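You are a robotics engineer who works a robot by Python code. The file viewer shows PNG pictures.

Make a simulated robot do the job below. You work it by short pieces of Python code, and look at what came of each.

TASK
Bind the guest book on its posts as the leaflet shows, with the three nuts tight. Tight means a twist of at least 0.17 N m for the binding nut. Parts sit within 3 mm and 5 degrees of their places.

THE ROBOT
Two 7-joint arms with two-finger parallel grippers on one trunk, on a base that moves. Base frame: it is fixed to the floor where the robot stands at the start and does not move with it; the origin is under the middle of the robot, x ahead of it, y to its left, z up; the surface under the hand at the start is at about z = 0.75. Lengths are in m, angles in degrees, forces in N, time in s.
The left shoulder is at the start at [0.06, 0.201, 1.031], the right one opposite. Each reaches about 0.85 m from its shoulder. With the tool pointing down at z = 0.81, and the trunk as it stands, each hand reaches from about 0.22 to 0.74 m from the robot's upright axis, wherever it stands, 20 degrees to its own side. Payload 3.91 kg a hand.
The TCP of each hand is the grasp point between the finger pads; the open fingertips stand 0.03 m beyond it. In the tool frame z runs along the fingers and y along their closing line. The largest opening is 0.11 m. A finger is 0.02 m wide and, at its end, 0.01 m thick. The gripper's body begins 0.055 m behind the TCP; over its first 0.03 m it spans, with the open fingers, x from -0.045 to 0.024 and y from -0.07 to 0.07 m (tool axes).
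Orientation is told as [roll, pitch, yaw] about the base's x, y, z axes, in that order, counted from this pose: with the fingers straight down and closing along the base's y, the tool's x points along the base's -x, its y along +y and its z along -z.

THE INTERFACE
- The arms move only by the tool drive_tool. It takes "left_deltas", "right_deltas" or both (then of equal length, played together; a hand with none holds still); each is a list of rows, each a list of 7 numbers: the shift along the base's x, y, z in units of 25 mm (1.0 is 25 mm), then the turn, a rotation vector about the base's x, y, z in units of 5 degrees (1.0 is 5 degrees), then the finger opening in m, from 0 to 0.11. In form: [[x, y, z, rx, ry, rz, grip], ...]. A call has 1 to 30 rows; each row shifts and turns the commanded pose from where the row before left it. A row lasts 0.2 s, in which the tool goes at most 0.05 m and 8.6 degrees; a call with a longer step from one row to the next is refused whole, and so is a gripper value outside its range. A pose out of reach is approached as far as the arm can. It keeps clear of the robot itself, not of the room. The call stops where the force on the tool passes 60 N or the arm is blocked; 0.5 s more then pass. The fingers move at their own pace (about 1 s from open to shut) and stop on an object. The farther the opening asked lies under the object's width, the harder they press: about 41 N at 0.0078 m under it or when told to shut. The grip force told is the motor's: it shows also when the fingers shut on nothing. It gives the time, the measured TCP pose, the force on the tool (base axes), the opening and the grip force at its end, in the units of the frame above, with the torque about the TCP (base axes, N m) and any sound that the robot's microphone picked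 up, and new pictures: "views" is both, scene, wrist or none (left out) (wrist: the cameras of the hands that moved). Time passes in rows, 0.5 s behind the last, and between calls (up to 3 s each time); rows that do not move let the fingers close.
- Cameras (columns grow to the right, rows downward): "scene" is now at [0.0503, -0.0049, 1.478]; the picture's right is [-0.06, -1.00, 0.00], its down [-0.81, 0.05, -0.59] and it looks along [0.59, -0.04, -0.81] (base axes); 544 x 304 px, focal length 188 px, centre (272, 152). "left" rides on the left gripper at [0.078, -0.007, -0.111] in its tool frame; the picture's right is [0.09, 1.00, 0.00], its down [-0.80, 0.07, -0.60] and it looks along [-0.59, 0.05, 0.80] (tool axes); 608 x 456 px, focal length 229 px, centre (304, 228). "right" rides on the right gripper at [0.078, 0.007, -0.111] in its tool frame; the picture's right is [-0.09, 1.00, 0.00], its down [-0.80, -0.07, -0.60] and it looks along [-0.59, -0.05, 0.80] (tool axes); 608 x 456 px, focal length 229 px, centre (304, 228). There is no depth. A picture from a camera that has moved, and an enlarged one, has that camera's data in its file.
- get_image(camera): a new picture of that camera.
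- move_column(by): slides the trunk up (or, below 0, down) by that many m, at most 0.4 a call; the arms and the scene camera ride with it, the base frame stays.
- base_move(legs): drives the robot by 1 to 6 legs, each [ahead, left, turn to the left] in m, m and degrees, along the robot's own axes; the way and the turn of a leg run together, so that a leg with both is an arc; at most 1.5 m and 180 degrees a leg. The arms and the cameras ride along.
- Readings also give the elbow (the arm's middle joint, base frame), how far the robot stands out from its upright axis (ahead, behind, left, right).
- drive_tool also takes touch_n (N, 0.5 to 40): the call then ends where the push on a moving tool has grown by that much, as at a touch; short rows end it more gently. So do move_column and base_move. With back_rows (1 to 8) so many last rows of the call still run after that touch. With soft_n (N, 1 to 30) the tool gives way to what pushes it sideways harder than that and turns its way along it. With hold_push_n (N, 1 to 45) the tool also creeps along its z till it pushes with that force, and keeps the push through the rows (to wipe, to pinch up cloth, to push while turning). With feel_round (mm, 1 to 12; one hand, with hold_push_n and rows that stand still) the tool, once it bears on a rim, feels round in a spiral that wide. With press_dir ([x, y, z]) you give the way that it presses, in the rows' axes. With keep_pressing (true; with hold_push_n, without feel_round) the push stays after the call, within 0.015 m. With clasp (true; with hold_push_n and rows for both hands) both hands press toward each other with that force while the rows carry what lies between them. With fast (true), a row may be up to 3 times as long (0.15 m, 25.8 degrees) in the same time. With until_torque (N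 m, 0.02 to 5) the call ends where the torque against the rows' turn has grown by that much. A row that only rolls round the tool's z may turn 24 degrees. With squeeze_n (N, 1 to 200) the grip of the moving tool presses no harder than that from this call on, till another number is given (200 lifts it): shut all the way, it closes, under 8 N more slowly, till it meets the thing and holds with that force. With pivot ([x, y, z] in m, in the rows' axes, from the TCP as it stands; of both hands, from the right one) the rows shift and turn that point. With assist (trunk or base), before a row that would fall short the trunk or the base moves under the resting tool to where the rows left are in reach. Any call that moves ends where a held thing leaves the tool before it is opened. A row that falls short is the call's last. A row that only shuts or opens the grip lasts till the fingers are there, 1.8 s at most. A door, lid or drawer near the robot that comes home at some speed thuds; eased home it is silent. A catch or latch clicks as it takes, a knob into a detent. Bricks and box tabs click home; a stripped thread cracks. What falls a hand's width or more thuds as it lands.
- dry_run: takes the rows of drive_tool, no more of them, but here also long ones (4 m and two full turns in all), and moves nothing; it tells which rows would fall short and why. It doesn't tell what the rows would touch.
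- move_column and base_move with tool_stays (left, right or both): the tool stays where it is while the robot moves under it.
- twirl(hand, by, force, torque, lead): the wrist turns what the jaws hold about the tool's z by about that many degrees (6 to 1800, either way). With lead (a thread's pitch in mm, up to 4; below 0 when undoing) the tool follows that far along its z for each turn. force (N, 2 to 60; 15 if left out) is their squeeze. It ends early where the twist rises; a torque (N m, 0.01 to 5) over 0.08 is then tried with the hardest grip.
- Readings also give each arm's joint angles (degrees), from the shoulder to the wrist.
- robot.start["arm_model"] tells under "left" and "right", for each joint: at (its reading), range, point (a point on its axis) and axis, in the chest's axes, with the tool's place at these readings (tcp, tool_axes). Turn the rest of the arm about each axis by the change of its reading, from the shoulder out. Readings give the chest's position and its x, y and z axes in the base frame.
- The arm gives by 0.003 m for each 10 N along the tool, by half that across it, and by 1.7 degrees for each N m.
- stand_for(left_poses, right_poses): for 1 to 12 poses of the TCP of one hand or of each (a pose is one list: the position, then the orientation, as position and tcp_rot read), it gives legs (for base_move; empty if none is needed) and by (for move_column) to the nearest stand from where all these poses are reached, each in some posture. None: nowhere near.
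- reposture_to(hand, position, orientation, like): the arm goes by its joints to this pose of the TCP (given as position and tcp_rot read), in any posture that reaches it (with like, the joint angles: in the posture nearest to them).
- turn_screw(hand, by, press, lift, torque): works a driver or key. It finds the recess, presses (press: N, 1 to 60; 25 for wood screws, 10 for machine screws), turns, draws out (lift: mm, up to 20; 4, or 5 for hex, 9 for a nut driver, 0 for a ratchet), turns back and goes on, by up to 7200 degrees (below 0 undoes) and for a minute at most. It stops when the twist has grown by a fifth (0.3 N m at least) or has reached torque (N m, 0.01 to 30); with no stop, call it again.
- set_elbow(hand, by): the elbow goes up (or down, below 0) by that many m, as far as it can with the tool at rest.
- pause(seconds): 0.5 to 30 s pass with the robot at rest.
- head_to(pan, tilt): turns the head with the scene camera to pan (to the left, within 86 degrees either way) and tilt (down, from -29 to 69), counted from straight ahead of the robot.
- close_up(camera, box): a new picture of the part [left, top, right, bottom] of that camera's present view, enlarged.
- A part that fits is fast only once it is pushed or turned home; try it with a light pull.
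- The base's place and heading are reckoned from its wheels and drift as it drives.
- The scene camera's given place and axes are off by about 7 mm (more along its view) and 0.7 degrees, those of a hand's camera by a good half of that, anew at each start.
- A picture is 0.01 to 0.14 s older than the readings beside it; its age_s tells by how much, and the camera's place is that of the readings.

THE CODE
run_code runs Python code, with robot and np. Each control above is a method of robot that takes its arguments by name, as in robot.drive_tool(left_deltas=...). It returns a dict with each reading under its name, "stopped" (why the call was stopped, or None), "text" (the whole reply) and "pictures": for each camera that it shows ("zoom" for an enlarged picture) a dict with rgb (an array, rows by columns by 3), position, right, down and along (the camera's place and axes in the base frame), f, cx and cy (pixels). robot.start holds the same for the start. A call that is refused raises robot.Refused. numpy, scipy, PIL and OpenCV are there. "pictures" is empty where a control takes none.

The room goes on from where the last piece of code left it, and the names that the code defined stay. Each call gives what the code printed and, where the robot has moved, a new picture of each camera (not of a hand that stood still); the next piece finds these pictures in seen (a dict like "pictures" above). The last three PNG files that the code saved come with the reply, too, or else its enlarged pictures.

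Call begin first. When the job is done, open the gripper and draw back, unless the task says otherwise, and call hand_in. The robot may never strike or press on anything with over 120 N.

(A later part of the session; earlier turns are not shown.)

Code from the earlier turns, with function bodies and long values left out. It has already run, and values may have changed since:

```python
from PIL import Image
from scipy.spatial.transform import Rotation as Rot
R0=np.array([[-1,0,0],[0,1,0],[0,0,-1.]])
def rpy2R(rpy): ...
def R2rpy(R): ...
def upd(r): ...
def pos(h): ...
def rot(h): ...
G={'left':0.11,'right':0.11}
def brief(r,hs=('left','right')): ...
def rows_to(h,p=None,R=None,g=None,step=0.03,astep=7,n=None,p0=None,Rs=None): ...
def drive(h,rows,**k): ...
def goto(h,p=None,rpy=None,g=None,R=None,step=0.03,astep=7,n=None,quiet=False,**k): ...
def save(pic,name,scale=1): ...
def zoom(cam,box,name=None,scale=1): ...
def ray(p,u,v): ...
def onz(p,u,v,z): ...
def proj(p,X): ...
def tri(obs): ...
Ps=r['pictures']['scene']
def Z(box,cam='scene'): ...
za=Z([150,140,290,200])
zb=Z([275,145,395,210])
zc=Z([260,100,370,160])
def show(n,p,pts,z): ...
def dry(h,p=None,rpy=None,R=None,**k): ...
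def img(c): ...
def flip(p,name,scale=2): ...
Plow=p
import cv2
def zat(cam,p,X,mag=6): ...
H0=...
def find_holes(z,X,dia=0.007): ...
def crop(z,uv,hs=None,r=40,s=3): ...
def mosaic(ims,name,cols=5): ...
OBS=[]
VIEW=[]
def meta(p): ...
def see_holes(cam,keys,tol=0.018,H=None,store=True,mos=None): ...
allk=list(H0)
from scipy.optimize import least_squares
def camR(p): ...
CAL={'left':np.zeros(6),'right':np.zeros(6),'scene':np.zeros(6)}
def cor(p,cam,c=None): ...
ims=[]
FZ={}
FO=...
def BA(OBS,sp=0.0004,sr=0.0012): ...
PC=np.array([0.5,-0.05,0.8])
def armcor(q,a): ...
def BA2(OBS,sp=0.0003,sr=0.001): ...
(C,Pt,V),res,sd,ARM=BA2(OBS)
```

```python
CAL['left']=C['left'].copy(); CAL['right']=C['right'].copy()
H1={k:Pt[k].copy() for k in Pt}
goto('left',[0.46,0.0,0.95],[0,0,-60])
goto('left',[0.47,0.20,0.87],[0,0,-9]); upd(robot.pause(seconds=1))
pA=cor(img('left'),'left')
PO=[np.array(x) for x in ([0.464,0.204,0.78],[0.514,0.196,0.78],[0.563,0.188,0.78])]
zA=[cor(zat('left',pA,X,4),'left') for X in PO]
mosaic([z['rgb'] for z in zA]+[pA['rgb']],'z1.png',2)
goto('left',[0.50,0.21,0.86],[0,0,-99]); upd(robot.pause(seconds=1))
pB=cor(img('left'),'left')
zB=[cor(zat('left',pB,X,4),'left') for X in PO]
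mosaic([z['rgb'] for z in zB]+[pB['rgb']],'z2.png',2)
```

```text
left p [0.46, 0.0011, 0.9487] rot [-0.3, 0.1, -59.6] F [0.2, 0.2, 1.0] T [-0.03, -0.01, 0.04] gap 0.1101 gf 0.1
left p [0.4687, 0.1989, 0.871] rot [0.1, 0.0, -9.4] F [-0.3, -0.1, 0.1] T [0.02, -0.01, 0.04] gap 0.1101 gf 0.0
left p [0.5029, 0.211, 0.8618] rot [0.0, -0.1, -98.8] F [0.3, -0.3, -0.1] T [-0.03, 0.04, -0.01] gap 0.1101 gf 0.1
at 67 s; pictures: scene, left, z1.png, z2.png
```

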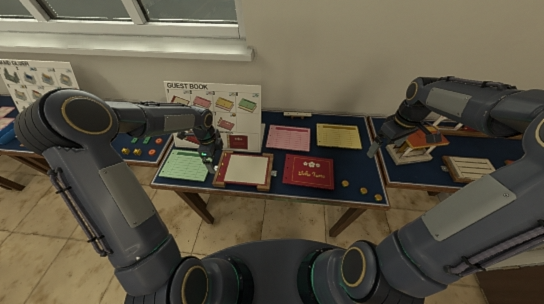

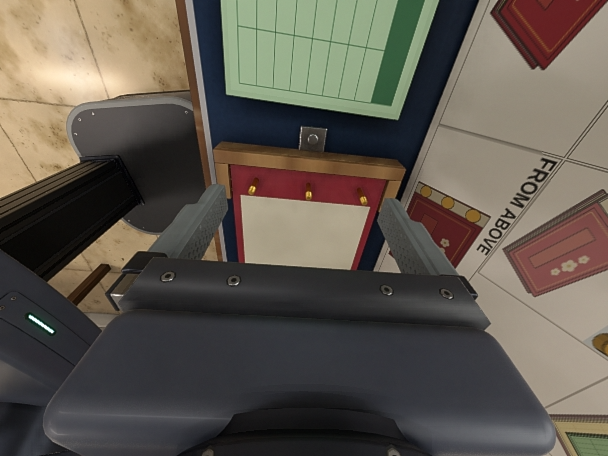

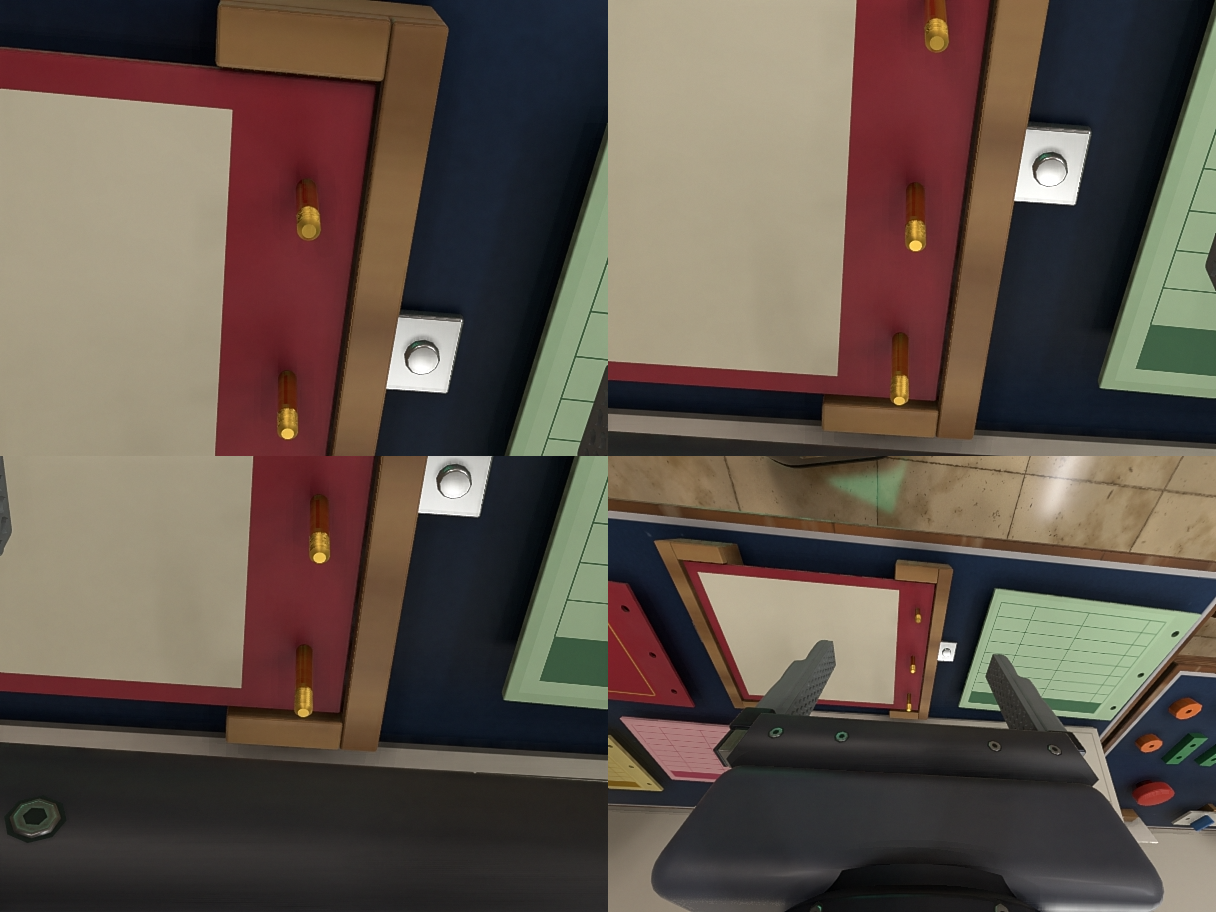

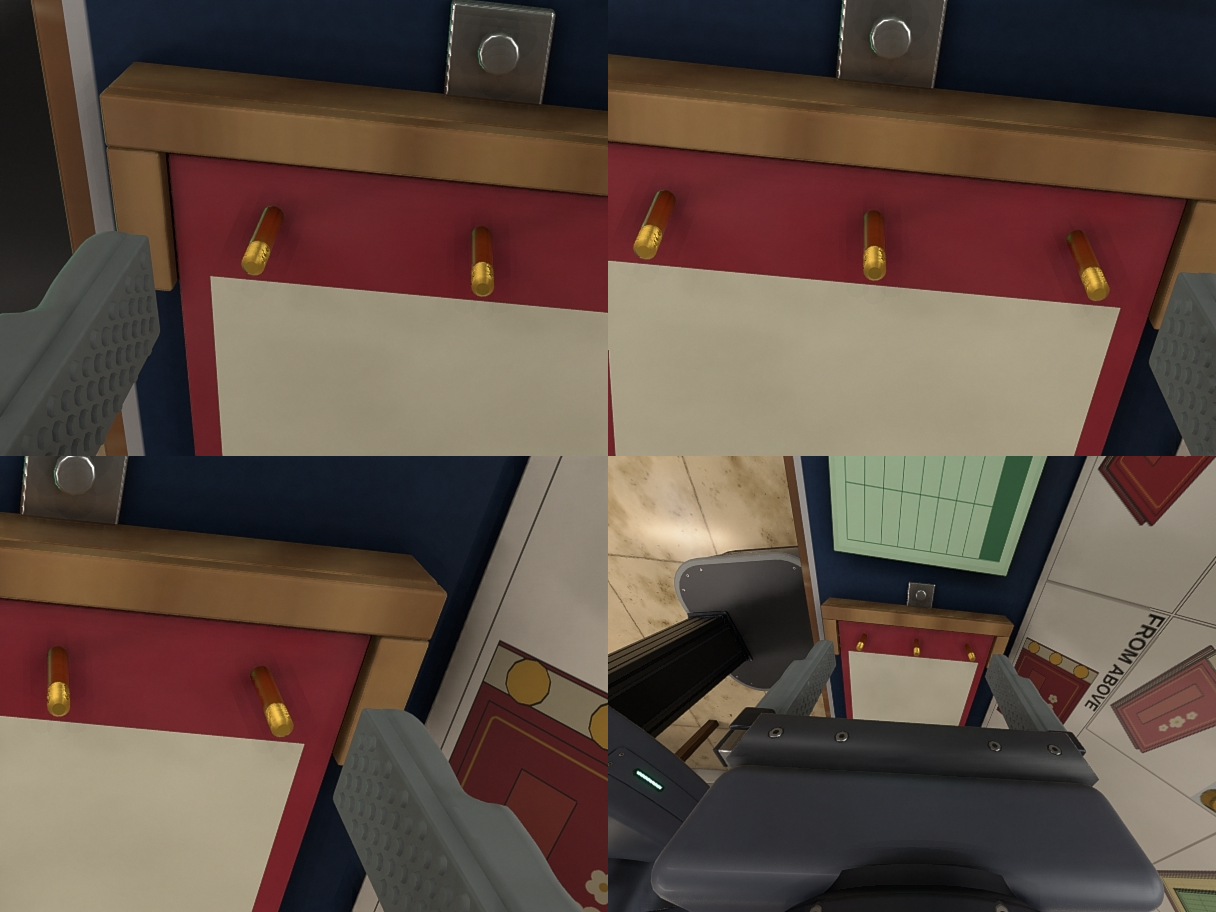

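```python
T0,e=tri([(zA[0],309,232),(zB[0],253,268)]);print('post0',T0,e)
T1,e=tri([(zA[1],308,244),(zB[1],267,273)]);print('post1',T1,e)
T2,e=tri([(zA[2],303,256),(zB[1],492,294)]);print('post2',T2,e)
Ca,e=tri([(zA[0],232,110),(zB[0],211,277)]);print('cream',Ca,e)
Cb,e=tri([(zA[1],230,376),(zB[1],512,308)]);print('cream',Cb,e)
X,e=tri([(zA[0],447,26),(zB[0],102,95)]);print('wall',X,e)
X,e=tri([(zA[0],385,80),(zB[0],165,152)]);print('wall in',X,e)
print(np.degrees(np.arctan2(*(T2-T0)[[1,0]])),np.linalg.norm(T2-T0),np.degrees(np.arctan2(*(Cb-Ca)[[1,0]])))
goto('left',[0.40,0.50,1.0],[0,0,-50]); upd(robot.pause(seconds=1))
Hs={k:H1[k] for k in H1}
pS=img('scene'); so=[]
for k in H1:
    z=zat('scene',pS,H1[k]-[0.016,0.0165,0]); c=[(np.linalg.norm(onz(z,*h_['uv'],H1[k][2])-H1[k]+[0.016,0.0165,0]),h_) for h_ in find_holes(z,H1[k]) if h_['res']<0.08]
    if c:
        d,h_=min(c,key=lambda x:x[0])
        if d<0.02: so.append((k,meta(z),h_['uv']))
print([s[0] for s in so])
s=least_squares(lambda c:np.concatenate([(proj(cor(z,'scene',c),H1[k])-uv) for k,z,uv in so]+[c[:3]/0.007,c[3:]/0.012]),np.zeros(6),x_scale=0.001)
print(s.x,s.fun); CAL['scene']=s.x
zL=cor(zoom('scene',[160,70,290,160]),'scene'); save(zL,'z1.png',2)
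pC=cor(img('left'),'left'); save(pC,'z2.png',2)
```

```text
post0 [0.4565 0.2053 0.8031] [array([ 0.7, -0.8]), array([0.7, 0.8])]
post1 [0.5049 0.1973 0.8029] [array([ 0. , -0.2]), array([0.1, 0.2])]
post2 [0.5538 0.1892 0.803 ] [array([ 0.1, -0.2]), array([0.1, 0.2])]
cream [0.4379 0.1903 0.7764] [array([ 0.5, -0.6]), array([0.5, 0.6])]
cream [0.566  0.1696 0.7773] [array([-0. , -0.1]), array([0. , 0.1])]
wall [0.4246 0.2362 0.7779] [array([-0.2,  0. ]), array([-0.1,  0. ])]
wall in [0.4345 0.223  0.7772] [array([-1.9,  1.6]), array([-1.7, -1.6])]
-9.393115737292483 0.09858978196387058 -9.144572157892705
left p [0.3972, 0.4979, 0.9996] rot [0.2, -0.2, -50.2] F [0.6, -0.3, 0.2] T [-0.01, 0.01, 0.03] gap 0.1101 gf 0.1
['c0', 'c1', 'c2', 'g0', 'g1', 'g2', 'p0', 'p1', 'p2', 's0', 's1', 's2', 'y0', 'y1', 'y2']
[-0.005  -0.001   0.0022  0.0023 -0.0156  0.0064] [ 0.1148  0.0589  0.013   0.109   0.0086  0.0173 -0.2088 -0.5693 -0.1758
 -0.1052  0.2557  0.2643  0.2104  0.4744  0.1906  0.4228  0.092   0.353
 -0.0047 -0.2939 -0.0146 -0.1569  0.0045 -0.0775 -0.2628 -0.1036 -0.1875
 -0.2017 -0.1109 -0.2142 -0.7076 -0.1416  0.317   0.1912 -1.2983  0.5315]
at 71 s; pictures: scene, left, z1.png, z2.png
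```

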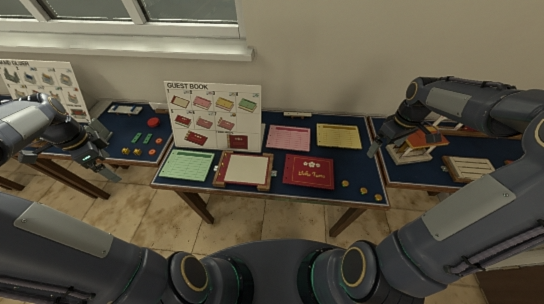

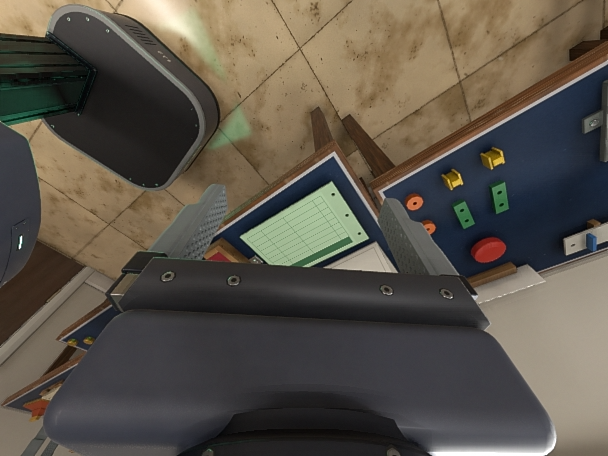

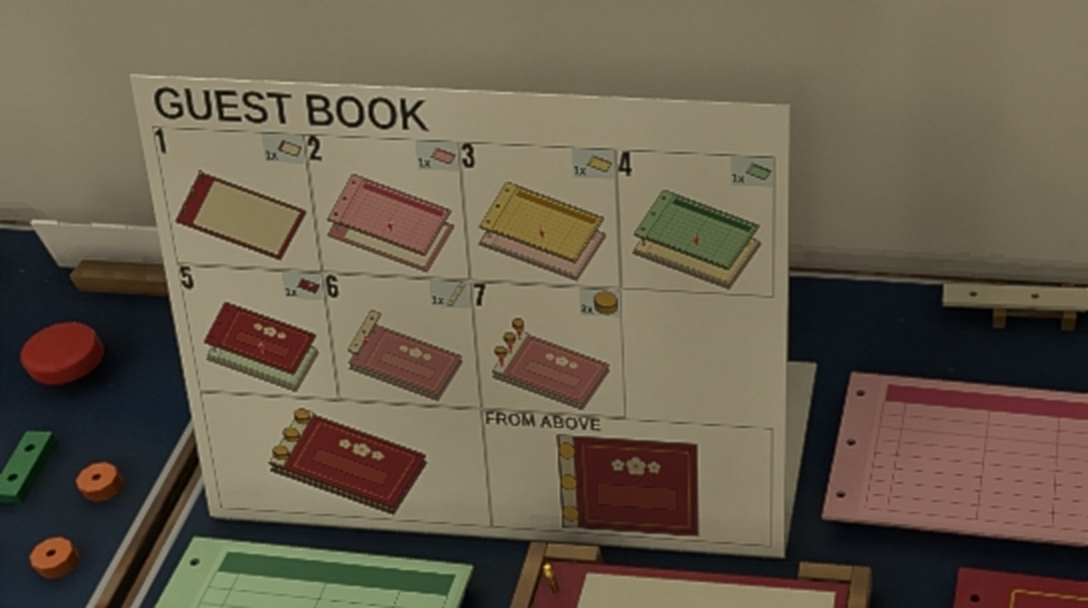

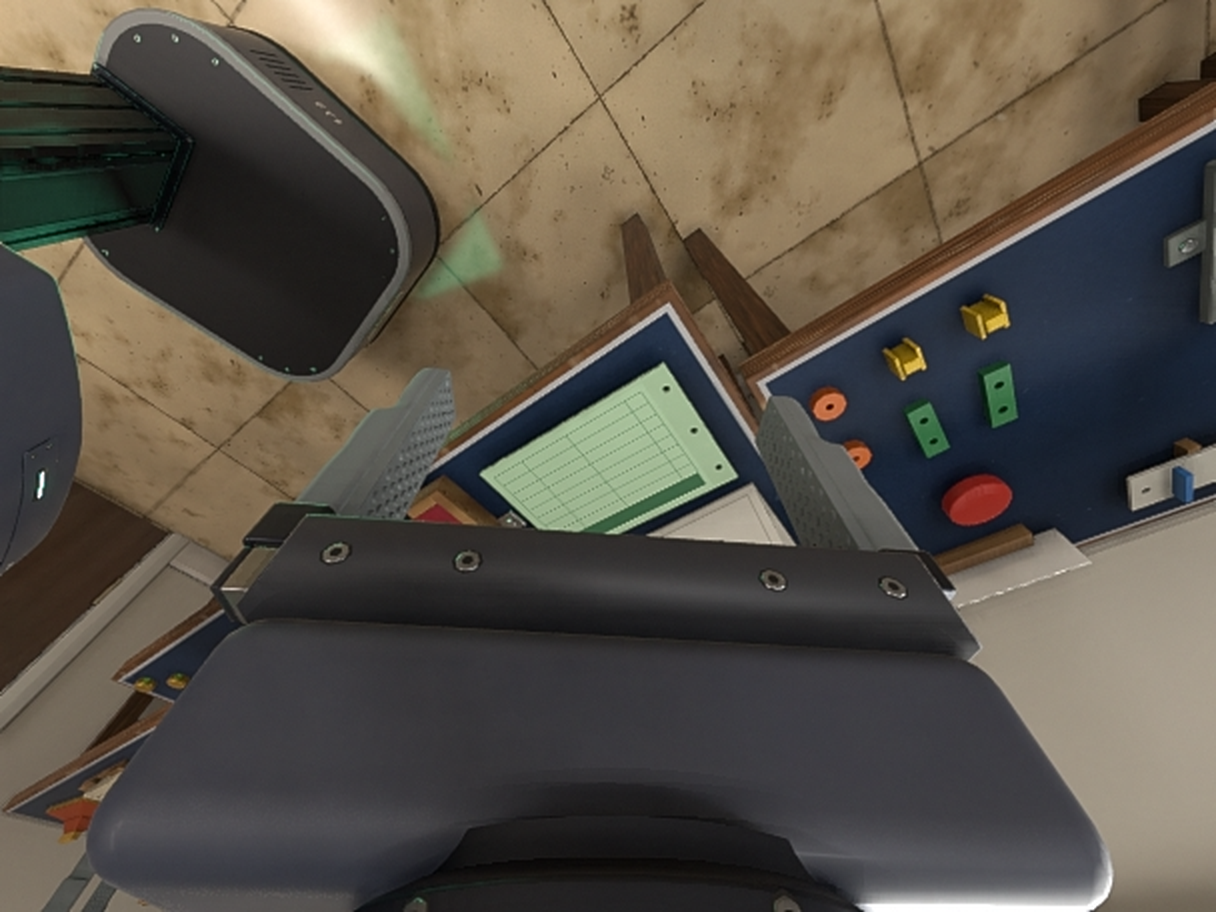

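```python
TH=np.radians(-9.2); U=np.array([np.cos(TH),np.sin(TH),0]); Vv=np.array([-np.sin(TH),np.cos(TH),0])
def tuv(X): X=np.array(X); return np.array([X@U,X@Vv,X[2]])
b0=onz(zL,211/2,517/2,0.752); b1=onz(zL,784/2,556/2,0.752); print('leaf bottom',tuv(b0),tuv(b1))
for zz in (0.95,0.98,1.0,1.02,1.04):
    print(zz,tuv(onz(zL,131/2,74/2,zz)),tuv(onz(zL,790/2,105/2,zz)))
print('base plate back',tuv(onz(zL,817/2,363/2,0.752)))
zas,zbs,zcs=[cor(z,'scene') for z in (za,zb,zc)]
def show(n,p,pts,z):
    X=np.array([tuv(onz(p,u/2,v/2,z)) for u,v in pts]); print(n); print(X)
    print(' d',np.linalg.norm(np.roll(X,-1,0)-X,axis=1))
show('green',zas,[(181,144),(501,176),(421,385),(69,346)],0.768)
show('back',zas,[(582,170),(934,197),(905,425),(516,392)],0.7745)
show('cover',zbs,[(104,90),(525,139),(535,410),(69,348)],0.767)
show('nuts',zbs,[(637,355),(804,422),(937,483)],0.762)
show('pink',zcs,[(104,254),(495,290),(487,509),(62,465)],0.768)
show('yellow',zcs,[(562,240),(961,267),(1005,484),(569,452)],0.768)
show('strip',zcs,[(238,126),(508,134),(509,163),(238,155)],0.768)
show('table back',zcs,[(20,101),(1045,160)],0.75)
show('table front',zas,[(0,425),(1088,520)],0.75)
for k in H1: print(k,tuv(H1[k]))
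print(tuv(T0),tuv(T1),tuv(T2))
```

```text
leaf bottom [0.5725 0.5518 0.752 ] [0.5755 0.1293 0.752 ]
0.95 [0.8187 0.6275 0.95  ] [0.819  0.1461 0.95  ]
0.98 [0.7751 0.5923 0.98  ] [0.7754 0.1383 0.98  ]
1.0 [0.746  0.5688 1.    ] [0.7463 0.133  1.    ]
1.02 [0.7169 0.5454 1.02  ] [0.7172 0.1278 1.02  ]
1.04 [0.6879 0.5219 1.04  ] [0.6881 0.1226 1.04  ]
base plate back [0.7668 0.1295 0.752 ]
green
[[0.5427 0.5439 0.768 ]
 [0.5369 0.3401 0.768 ]
 [0.3954 0.3439 0.768 ]
 [0.4006 0.5481 0.768 ]]
 d [0.2039 0.1415 0.2043 0.1422]
back
[[0.5412 0.2898 0.7745]
 [0.5407 0.0783 0.7745]
 [0.3934 0.0777 0.7745]
 [0.393  0.2883 0.7745]]
 d [0.2115 0.1473 0.2106 0.1482]
cover
[[ 0.5659  0.0052  0.767 ]
 [ 0.5548 -0.2053  0.767 ]
 [ 0.4068 -0.1969  0.767 ]
 [ 0.418   0.0129  0.767 ]]
 d [0.2108 0.1482 0.2101 0.1481]
nuts
[[ 0.4415 -0.2473  0.762 ]
 [ 0.4148 -0.3171  0.762 ]
 [ 0.3908 -0.3692  0.762 ]]
 d [0.0747 0.0574 0.1321]
pink
[[ 0.744   0.0987  0.768 ]
 [ 0.7358 -0.1058  0.768 ]
 [ 0.5931 -0.0997  0.768 ]
 [ 0.6013  0.1038  0.768 ]]
 d [0.2047 0.1428 0.2037 0.1428]
yellow
[[ 0.7752 -0.1416  0.768 ]
 [ 0.7732 -0.3465  0.768 ]
 [ 0.6301 -0.344   0.768 ]
 [ 0.6312 -0.1395  0.768 ]]
 d [0.205  0.1431 0.2045 0.1439]
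strip
[[ 0.8493  0.0346  0.768 ]
 [ 0.8554 -0.115   0.768 ]
 [ 0.832  -0.115   0.768 ]
 [ 0.8258  0.0331  0.768 ]]
 d [0.1497 0.0234 0.1483 0.0236]
table back
[[ 0.8803  0.1629  0.75  ]
 [ 0.8795 -0.4153  0.75  ]]
 d [0.5782 0.5782]
table front
[[ 0.3582  0.5773  0.75  ]
 [ 0.3602 -0.0215  0.75  ]]
 d [0.5988 0.5988]
c0 [ 0.4416 -0.0011  0.7666]
c1 [ 0.4915 -0.0038  0.7667]
c2 [ 0.5414 -0.0065  0.7668]
g0 [0.421  0.5374 0.7696]
g1 [0.4708 0.536  0.7692]
g2 [0.521  0.5345 0.7685]
p0 [0.6219 0.0934 0.7677]
p1 [0.6719 0.0914 0.7678]
p2 [0.7218 0.0894 0.7678]
s0 [ 0.8432 -0.0902  0.7684]
s1 [ 0.8415 -0.0402  0.7684]
s2 [0.8398 0.0097 0.7684]
y0 [ 0.6536 -0.1504  0.768 ]
y1 [ 0.7036 -0.151   0.7681]
y2 [ 0.7535 -0.1515  0.7682]
[0.4178 0.2757 0.8031] [0.4669 0.2755 0.8029] [0.5164 0.2753 0.803 ]
at 71 s; pictures: none, as the robot has not moved
```

```python
goto('left',[0.36,0.25,1.0],[0,0,0])
goto('right',[0.38,-0.25,1.0],[0,0,60])
r=upd(robot.base_move(legs=[[0,0,-9.3],[0.11,0.06,0]])); print(r['text'])
```

```text
left p [0.3588, 0.251, 1.0] rot [0.2, 0.1, 0.0] F [-0.5, -0.2, 0.8] T [-0.02, -0.02, -0.01] gap 0.1101 gf 0.1
right p [0.3792, -0.2481, 0.9973] rot [-0.1, -0.1, 60.2] F [0.2, -0.5, -0.4] T [0.01, 0.0, 0.0] gap 0.11 gf 0.1
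clock: 77.5
left_position: [0.5089, 0.232, 1.0003]
left_tcp_rot: [0.1, 0.2, -9.3]
left_ft_force: [-0.4, -0.7, -0.1]
left_torque: [0.0, -0.01, -0.02]
left_finger_gap: 0.1101
left_grip_force: 0.0
left_joint angles: [2.1, 4.8, 5.1, 115.2, -23.1, 63.1, 14.0]
left_elbow: [0.2516, 0.3411, 1.3477]
right_position: [0.4507, -0.2656, 0.9972]
right_tcp_rot: [0.1, -0.2, 50.9]
right_ft_force: [0.4, 0.1, 0.2]
right_torque: [-0.04, 0.01, 0.03]
right_finger_gap: 0.11
right_grip_force: 0.1
right_joint angles: [9.1, 8.5, 12.7, 111.9, -24.4, 63.2, -44.9]
right_elbow: [0.1707, -0.2951, 1.3417]
trunk travel left (down, up): [-0.476, 0.114]
robot x, y, heading: [0.1202, 0.0398, -9.2]
stands out: [0.446, 0.287, 0.384, 0.391]
chest position: [0.1167, 0.0413, 1.0314]
chest axes: [[0.9871, -0.1604, -0.0016], [0.1604, 0.9871, -0.0001], [0.0016, -0.0002, 1.0]]
head pan, tilt: [-3.6, 53.7]
at 78 s; pictures: scene, right, left
```

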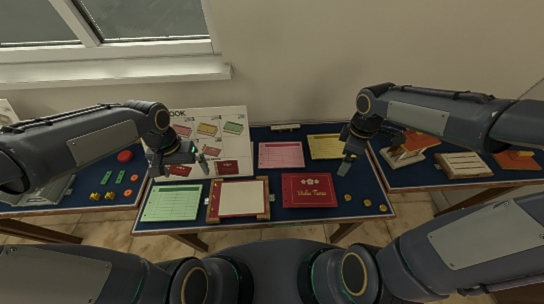

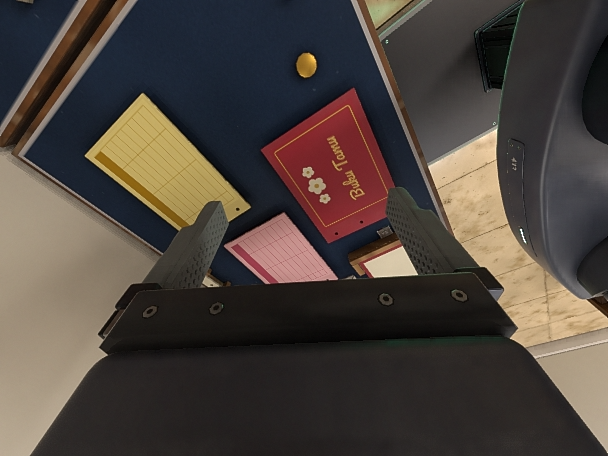

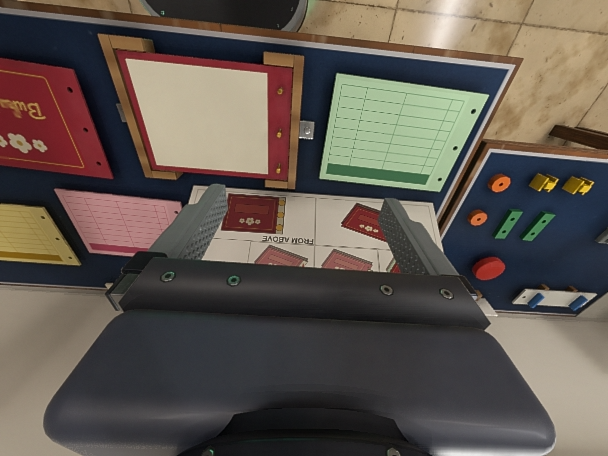

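```python
def W(u,v,z): return U*u+Vv*v+np.array([0,0,z])
def Ryaw(yaw,pitch=0,roll=0):
    # pitch/roll in the hand's own yawed axes; pitch<0: fingers lean away from the camera's side
    return Rot.from_euler('z',yaw,degrees=True).as_matrix()@Rot.from_euler('xy',[roll,pitch],degrees=True).as_matrix()@R0
def path2(wl,wr,gl=None,gr=None,n=2):
    out={}
    for h,ws,g in (('left',wl,gl),('right',wr,gr)):
        p,R=pos(h),rot(h); rows=[]
        for P,Rr in ws:
            rows+=rows_to(h,P,Rr,g,n=n,p0=p,Rs=R); p,R=np.array(P),Rr
        out[h+'_deltas']=rows
    return out
Y=-9.2
def two(u,v,z,half=0.081): return (W(u-half,v,z),Ryaw(Y,-3)),(W(u+half,v,z),Ryaw(Y+180,-3))
wp=[two(0.669,-0.03,0.90,0.1),two(0.669,0,0.79,0.09),two(0.669,0,0.79),two(0.669,0,0.84),two(0.467,0,0.84),two(0.467,0.1835,0.84),two(0.467,0.1835,0.81)]
r=robot.dry_run(**path2([w[0] for w in wp],[w[1] for w in wp],n=4)); print(r['text'])
```

```text
every row is in reach
at 78 s; pictures: scene
```

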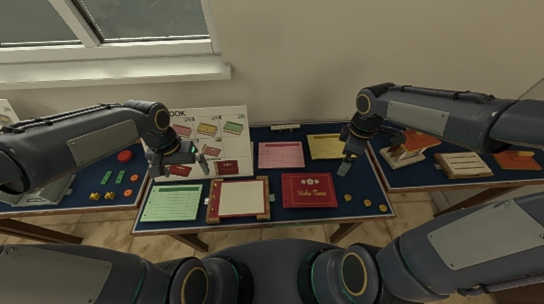

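```python
zW=cor(zoom('scene',[180,45,270,95]),'scene'); 
a=Image.fromarray(zW['rgb']).resize((1088,608),Image.LANCZOS)
b=Image.fromarray(Plow['rgb'][240:300,370:460]).resize((900,600),Image.LANCZOS)
a.save('z1.png'); b.save('z2.png')
Image.fromarray(Ps['rgb'][20:70,210:280]).resize((840,600),Image.LANCZOS).save('z3.png')
```

```text
at 78 s; pictures: z1.png, z2.png, z3.png
```

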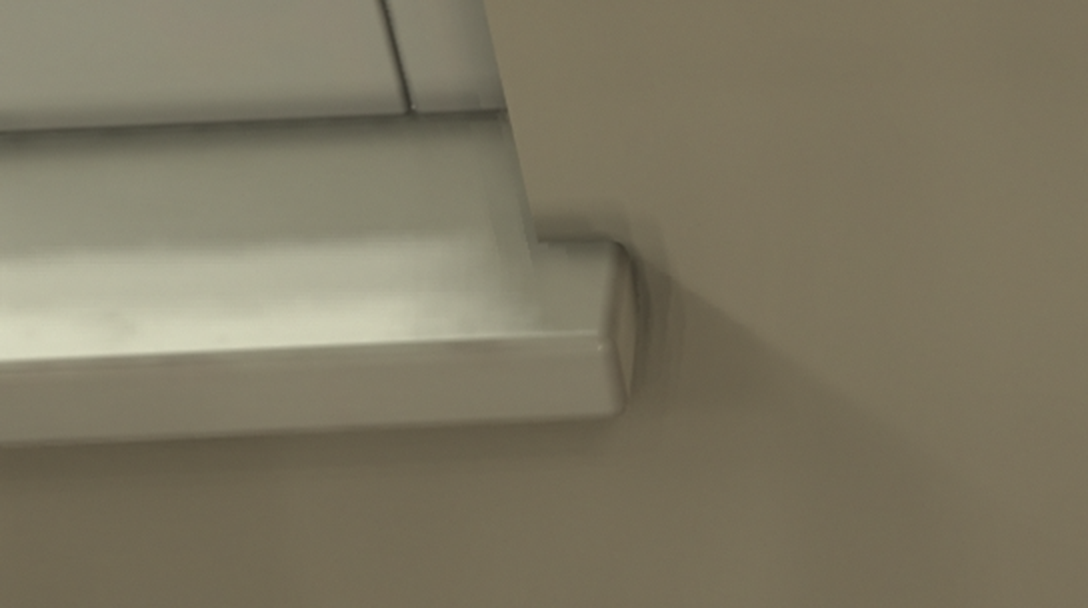

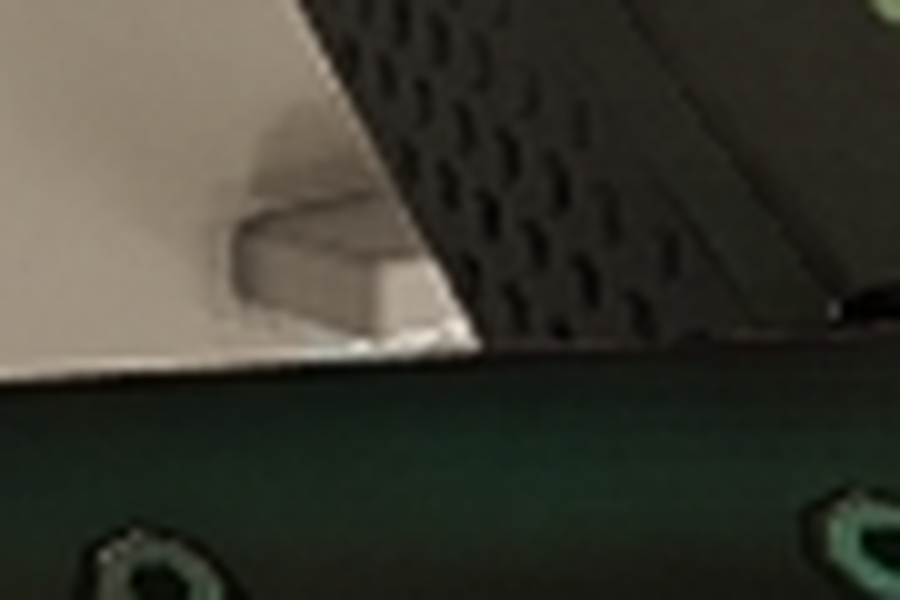

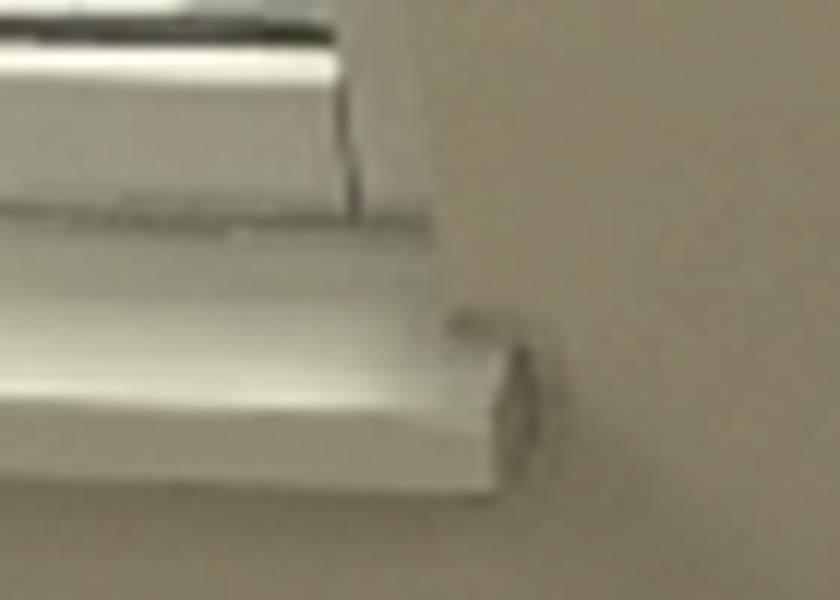

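```python
X,e=tri([(zW,622/2,241/2),(cor(Plow,'right'),370+23.5,240+29.5),(cor(Ps,'scene'),210+520/12,20+343/12)]); print('wall',tuv(X),e)
goto('right',W(0.60,-0.18,0.93),R=Ryaw(110))
r=goto('right',W(0.66,-0.10,0.90),R=Ryaw(Y+180,-3)); print(r['right_joint angles'])
goto('left',W(0.42,0.20,0.92),R=Ryaw(Y,-3)); upd(robot.pause(seconds=1))
def locate(cam,keys,H=None,tol=0.015,mos=None):
    H=H1 if H is None else H
    o=see_holes(cam,keys,tol=tol,H=H,store=False,mos=mos); out={}
    for k in o:
        q=cor(o[k]['pic'],cam); out[k]=onz(q,*o[k]['uv'],H[k][2])
    return out,o
for cam in ('left','right','scene'):
    L,o=locate(cam,allk,tol=0.03 if cam=='scene' else 0.02)
    print(cam,{k:np.round(tuv(L[k]-H1[k])[:2]*1000,1) for k in L})
save(zoom('scene',[230,90,400,190]),'z1.png',2)
```

```text
wall [0.9023 0.1863 1.0767] [array([-0.2, -0.1]), array([-0.4,  0.2]), array([-0.2,  0.3])]
right p [0.5618, -0.2717, 0.9305] rot [-0.2, -0.1, 110.1] F [-0.3, 0.3, 0.0] T [0.01, -0.03, 0.0] gap 0.11 gf 0.0
right p [0.6358, -0.205, 0.8985] rot [0.4, -3.2, 171.1] F [-0.2, -0.3, 0.0] T [0.0, -0.03, -0.02] gap 0.11 gf 0.1
[9.2, 50.8, 28.6, 76.4, -43.9, 71.6, -148.3]
left p [0.4475, 0.1297, 0.919] rot [-0.2, -2.8, -9.3] F [-0.2, 0.3, -0.4] T [0.0, 0.0, 0.04] gap 0.1101 gf 0.0
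left {'c0': array([-0.9, -1.7]), 'c1': array([-0.7, -1.4]), 'c2': array([-0.6, -1.2]), 'g0': array([-3. , -1.4]), 'g1': array([-2.6, -0.8]), 'g2': array([-2.2,  0.1]), 'p0': array([-0.5, -0.6]), 'y0': array([-0.5, -0.6]), 'y1': array([-0.6, -0.2])}
right {'c1': array([-0.7, -0.3]), 'c2': array([-0.8, -0.1]), 'p0': array([-1.6, -0.2]), 'p1': array([-1.7, -0.2]), 'p2': array([-1.9, -0.1]), 'y0': array([-0.6,  1. ]), 'y1': array([-1. ,  1.1]), 'y2': array([-1.4,  1.3])}
scene {'c0': array([-1.5,  0.1]), 'c1': array([-1.5,  0.2]), 'c2': array([-1.4,  0.3]), 'g0': array([-3.3, -0.3]), 'g1': array([-2.9,  0. ]), 'g2': array([-2.7,  0.6]), 'p0': array([-1.2,  0.7]), 'p1': array([-1.3,  0.9]), 'p2': array([-1.2,  1. ]), 'y0': array([-1. ,  0.5]), 'y1': array([-1. ,  0.6]), 'y2': array([-1. ,  0.7]), 's1': array([-1.3,  1.1]), 's2': array([-1.3,  1.2])}
at 84 s; pictures: scene, right, left, z1.png
```

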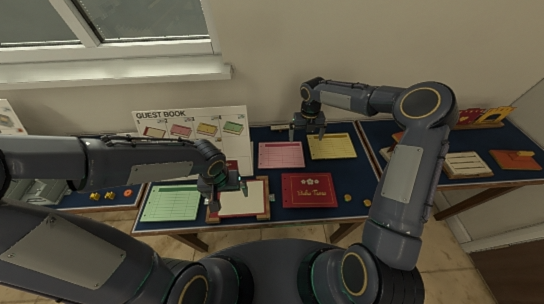

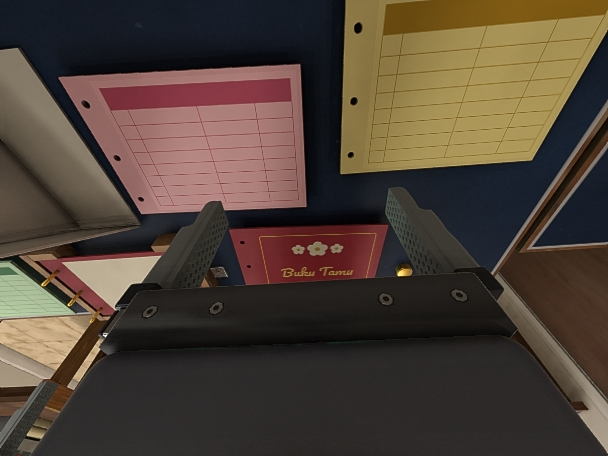

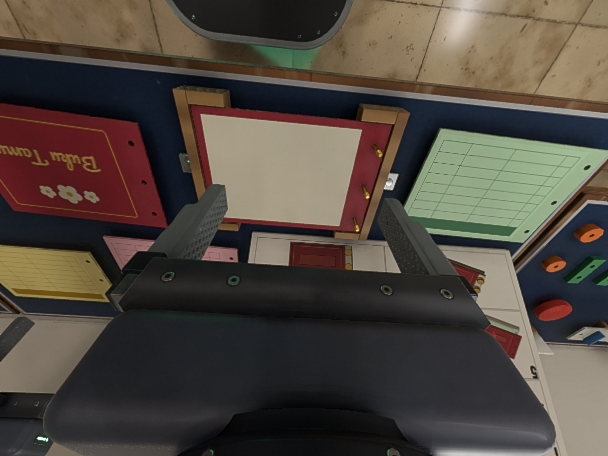

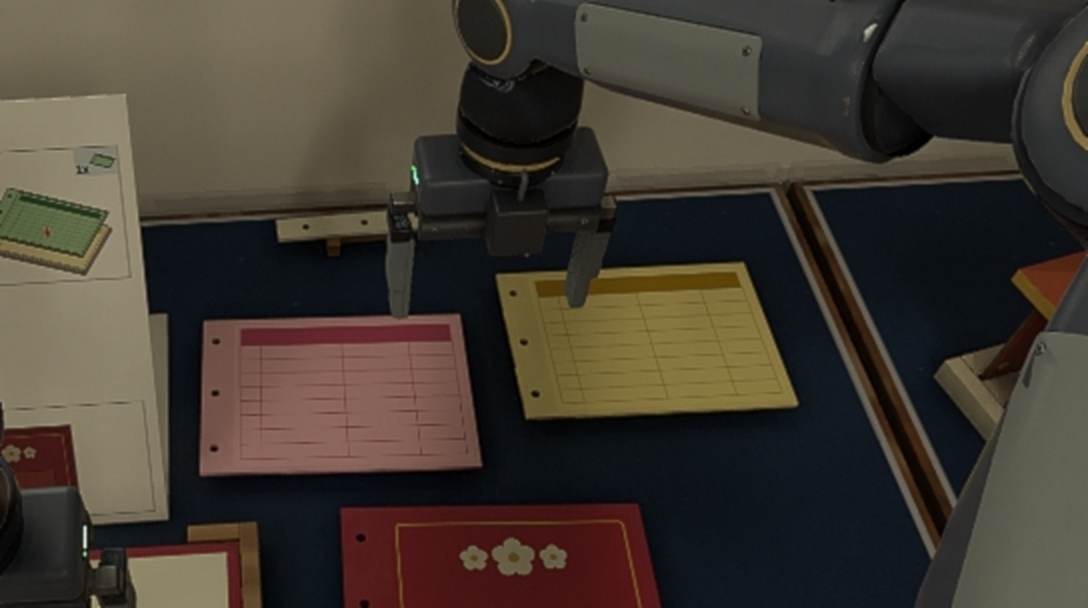

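```python
q=cor(img('right'),'right')
print([tuv(onz(q,u,v,0.768)) for u,v in ((59.5,77),(300.5,65),(306,207),(133,213))])
def padframe(h0,h2,off=0.092):
    d=(h2-h0); d[2]=0; d/=np.linalg.norm(d); l=np.array([-d[1],d[0],0])
    return (h0+h2)/2-l*off,d,l,np.degrees(np.arctan2(d[1],d[0]))
SH=W(-0.0012,0.0003,0)
c,d,l,yaw=padframe(H1['p0']+SH,H1['p2']+SH); print(tuv(c),yaw)
def zz(P,z): return np.array([P[0],P[1],z])
goto('right',zz(c+d*0.087,0.86),R=Ryaw(yaw+180,-3),g=0.08)
goto('left',W(0.44,0.0,0.90),R=Ryaw(yaw,-3),g=0.08)
r=goto('left',zz(c-d*0.087,0.86),R=Ryaw(yaw,-3),g=0.08)
r=upd(robot.pause(seconds=1)); print(r['text'])
save(zoom('scene',[200,80,370,180]),'z1.png',2)
```

```text
[array([0.7412, 0.0969, 0.768 ]), array([ 0.733 , -0.1045,  0.768 ]), array([ 0.5925, -0.0984,  0.768 ]), array([0.6024, 0.113 , 0.768 ])]
[ 0.6669 -0.0002  0.7678] -11.53323444496717
right p [0.7441, -0.1252, 0.861] rot [-0.2, -3.0, 168.6] F [-0.6, -0.5, 0.3] T [0.02, -0.02, 0.01] gap 0.0799 gf 0.1
left p [0.4338, -0.0704, 0.8994] rot [0.4, -3.3, -11.4] F [-0.3, -0.1, -0.7] T [-0.02, 0.0, 0.03] gap 0.08 gf 0.1
left p [0.5743, -0.0863, 0.8602] rot [-0.3, -3.0, -11.3] F [-0.1, -0.2, 0.2] T [0.0, -0.01, 0.02] gap 0.08 gf 0.1
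clock: 91.0
left_position: [0.5743, -0.0864, 0.8603]
left_tcp_rot: [-0.3, -3.0, -11.3]
left_ft_force: [-0.3, 0.8, -0.1]
left_mean force: [-0.08, 0.12, -0.11]
left_torque: [0.02, -0.02, 0.01]
left_finger_gap: 0.08
left_grip_force: 0.0
left_joint angles: [-24.2, 56.2, 11.8, 86.4, -36.7, 52.4, 55.3]
left_elbow: [0.4524, 0.1473, 1.2457]
right_position: [0.7449, -0.1272, 0.8591]
right_tcp_rot: [-0.4, -2.9, 168.6]
right_ft_force: [-0.1, 0.2, 0.0]
right_mean force: [-0.02, 0.0, 0.26]
right_torque: [-0.01, 0.0, 0.01]
right_finger_gap: 0.0799
right_grip_force: 0.0
right_joint angles: [-4.7, 74.2, 26.6, 39.7, -44.3, 80.9, -150.6]
right_elbow: [0.4608, -0.2279, 1.1269]
trunk travel left (down, up): [-0.476, 0.114]
robot x, y, heading: [0.1201, 0.0398, -9.2]
stands out: [0.757, 0.287, 0.294, 0.289]
chest position: [0.1175, 0.0401, 1.0316]
chest axes: [[0.987, -0.1604, -0.0028], [0.1604, 0.987, 0.0003], [0.0027, -0.0007, 1.0]]
head pan, tilt: [-3.6, 53.7]
at 91 s; pictures: scene, right, left, z1.png
```

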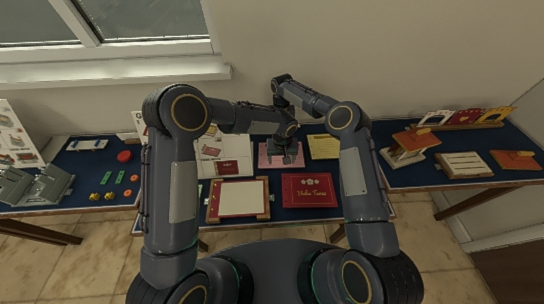

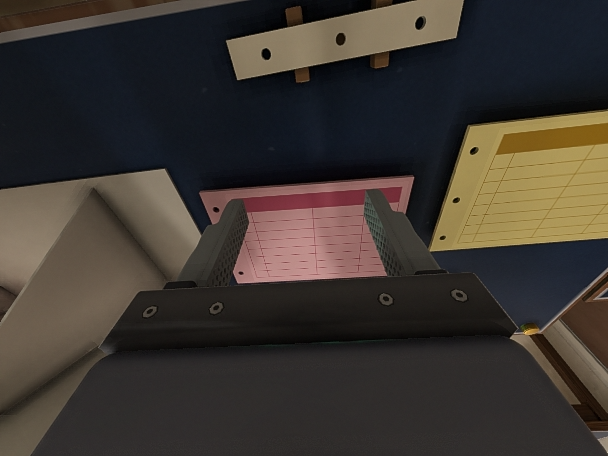

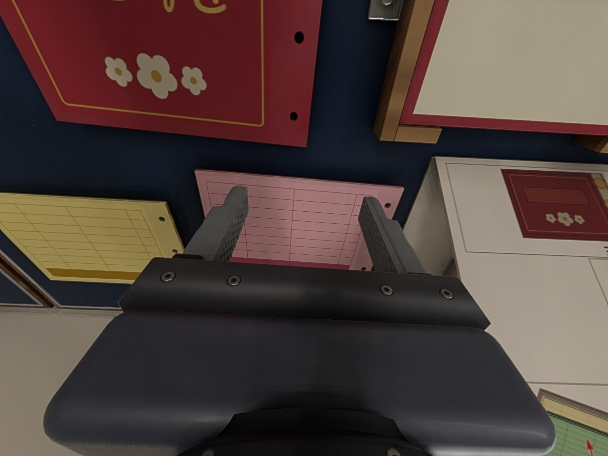

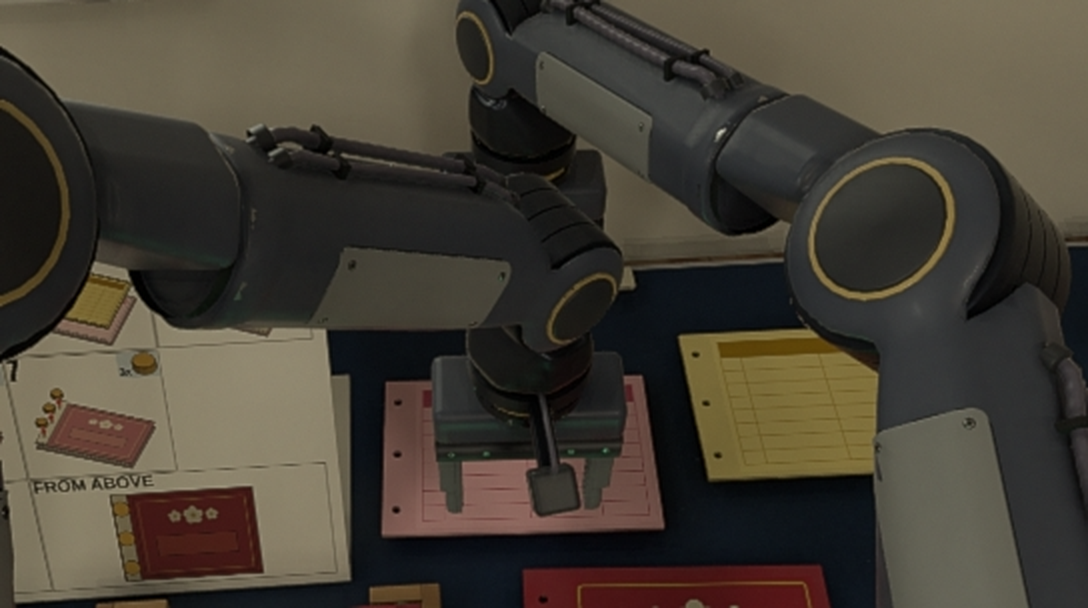

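```python
def go2(pl=None,pr=None,Rl=None,Rr=None,gl=None,gr=None,step=0.02,n=None,**k):
    if n is None: n=max(len(rows_to('left',pl,Rl,gl,step)),len(rows_to('right',pr,Rr,gr,step)))
    a,b=rows_to('left',pl,Rl,gl,n=n),rows_to('right',pr,Rr,gr,n=n)
    r=upd(robot.drive_tool(left_deltas=a,right_deltas=b,**k)); G['left']=a[-1][6]; G['right']=b[-1][6]; brief(r); return r
r=go2(zz(c-d*0.088,0.81),zz(c+d*0.088,0.81),Ryaw(yaw,-3),Ryaw(yaw+180,-3),step=0.01,touch_n=5)
r=upd(robot.pause(seconds=1)); brief(r)
def draw_pad(q,c,d,l,z,a=0.071,b=0.102,s=2,col=(0,255,255),im=None):
    if im is None: im=cv2.resize(q['rgb'],None,fx=s,fy=s,interpolation=cv2.INTER_CUBIC)
    pts=[proj(q,zz(c+d*a*i+l*b*j,z))*s for i,j in((1,1),(1,-1),(-1,-1),(-1,1))]
    for p_ in pts: cv2.circle(im,(int(p_[0]),int(p_[1])),2,col,-1)
    return im
ims=[]
for h in('left','right'):
    q=cor(img(h),h); ims.append(draw_pad(q,c,d,l,0.768)[200:600])
    L,o=locate(h,['p0','p1','p2']); print(h,{k:np.round(tuv(L[k]-H1[k]-SH)[:2]*1000,1) for k in L})
mosaic(ims,'z1.png',1)
```

```text
left p [0.5695, -0.0924, 0.8104] rot [0.4, -2.9, -11.9] F [0.8, 0.3, 0.2] T [-0.03, 0.01, 0.01] gap 0.08 gf 0.1
right p [0.7436, -0.1211, 0.8109] rot [-0.1, -3.0, 168.3] F [0.1, 0.2, -0.2] T [-0.01, 0.02, -0.02] gap 0.0799 gf 0.0
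left p [0.5695, -0.0924, 0.8104] rot [0.4, -2.9, -11.9] F [-0.3, 0.8, 0.5] T [-0.01, 0.0, -0.03] gap 0.08 gf 0.0
right p [0.7436, -0.1213, 0.8109] rot [-0.1, -3.0, 168.3] F [0.1, -0.4, -0.7] T [-0.03, 0.0, 0.02] gap 0.0799 gf 0.0
left {}
right {}
at 95 s; pictures: scene, right, left, z1.png
```

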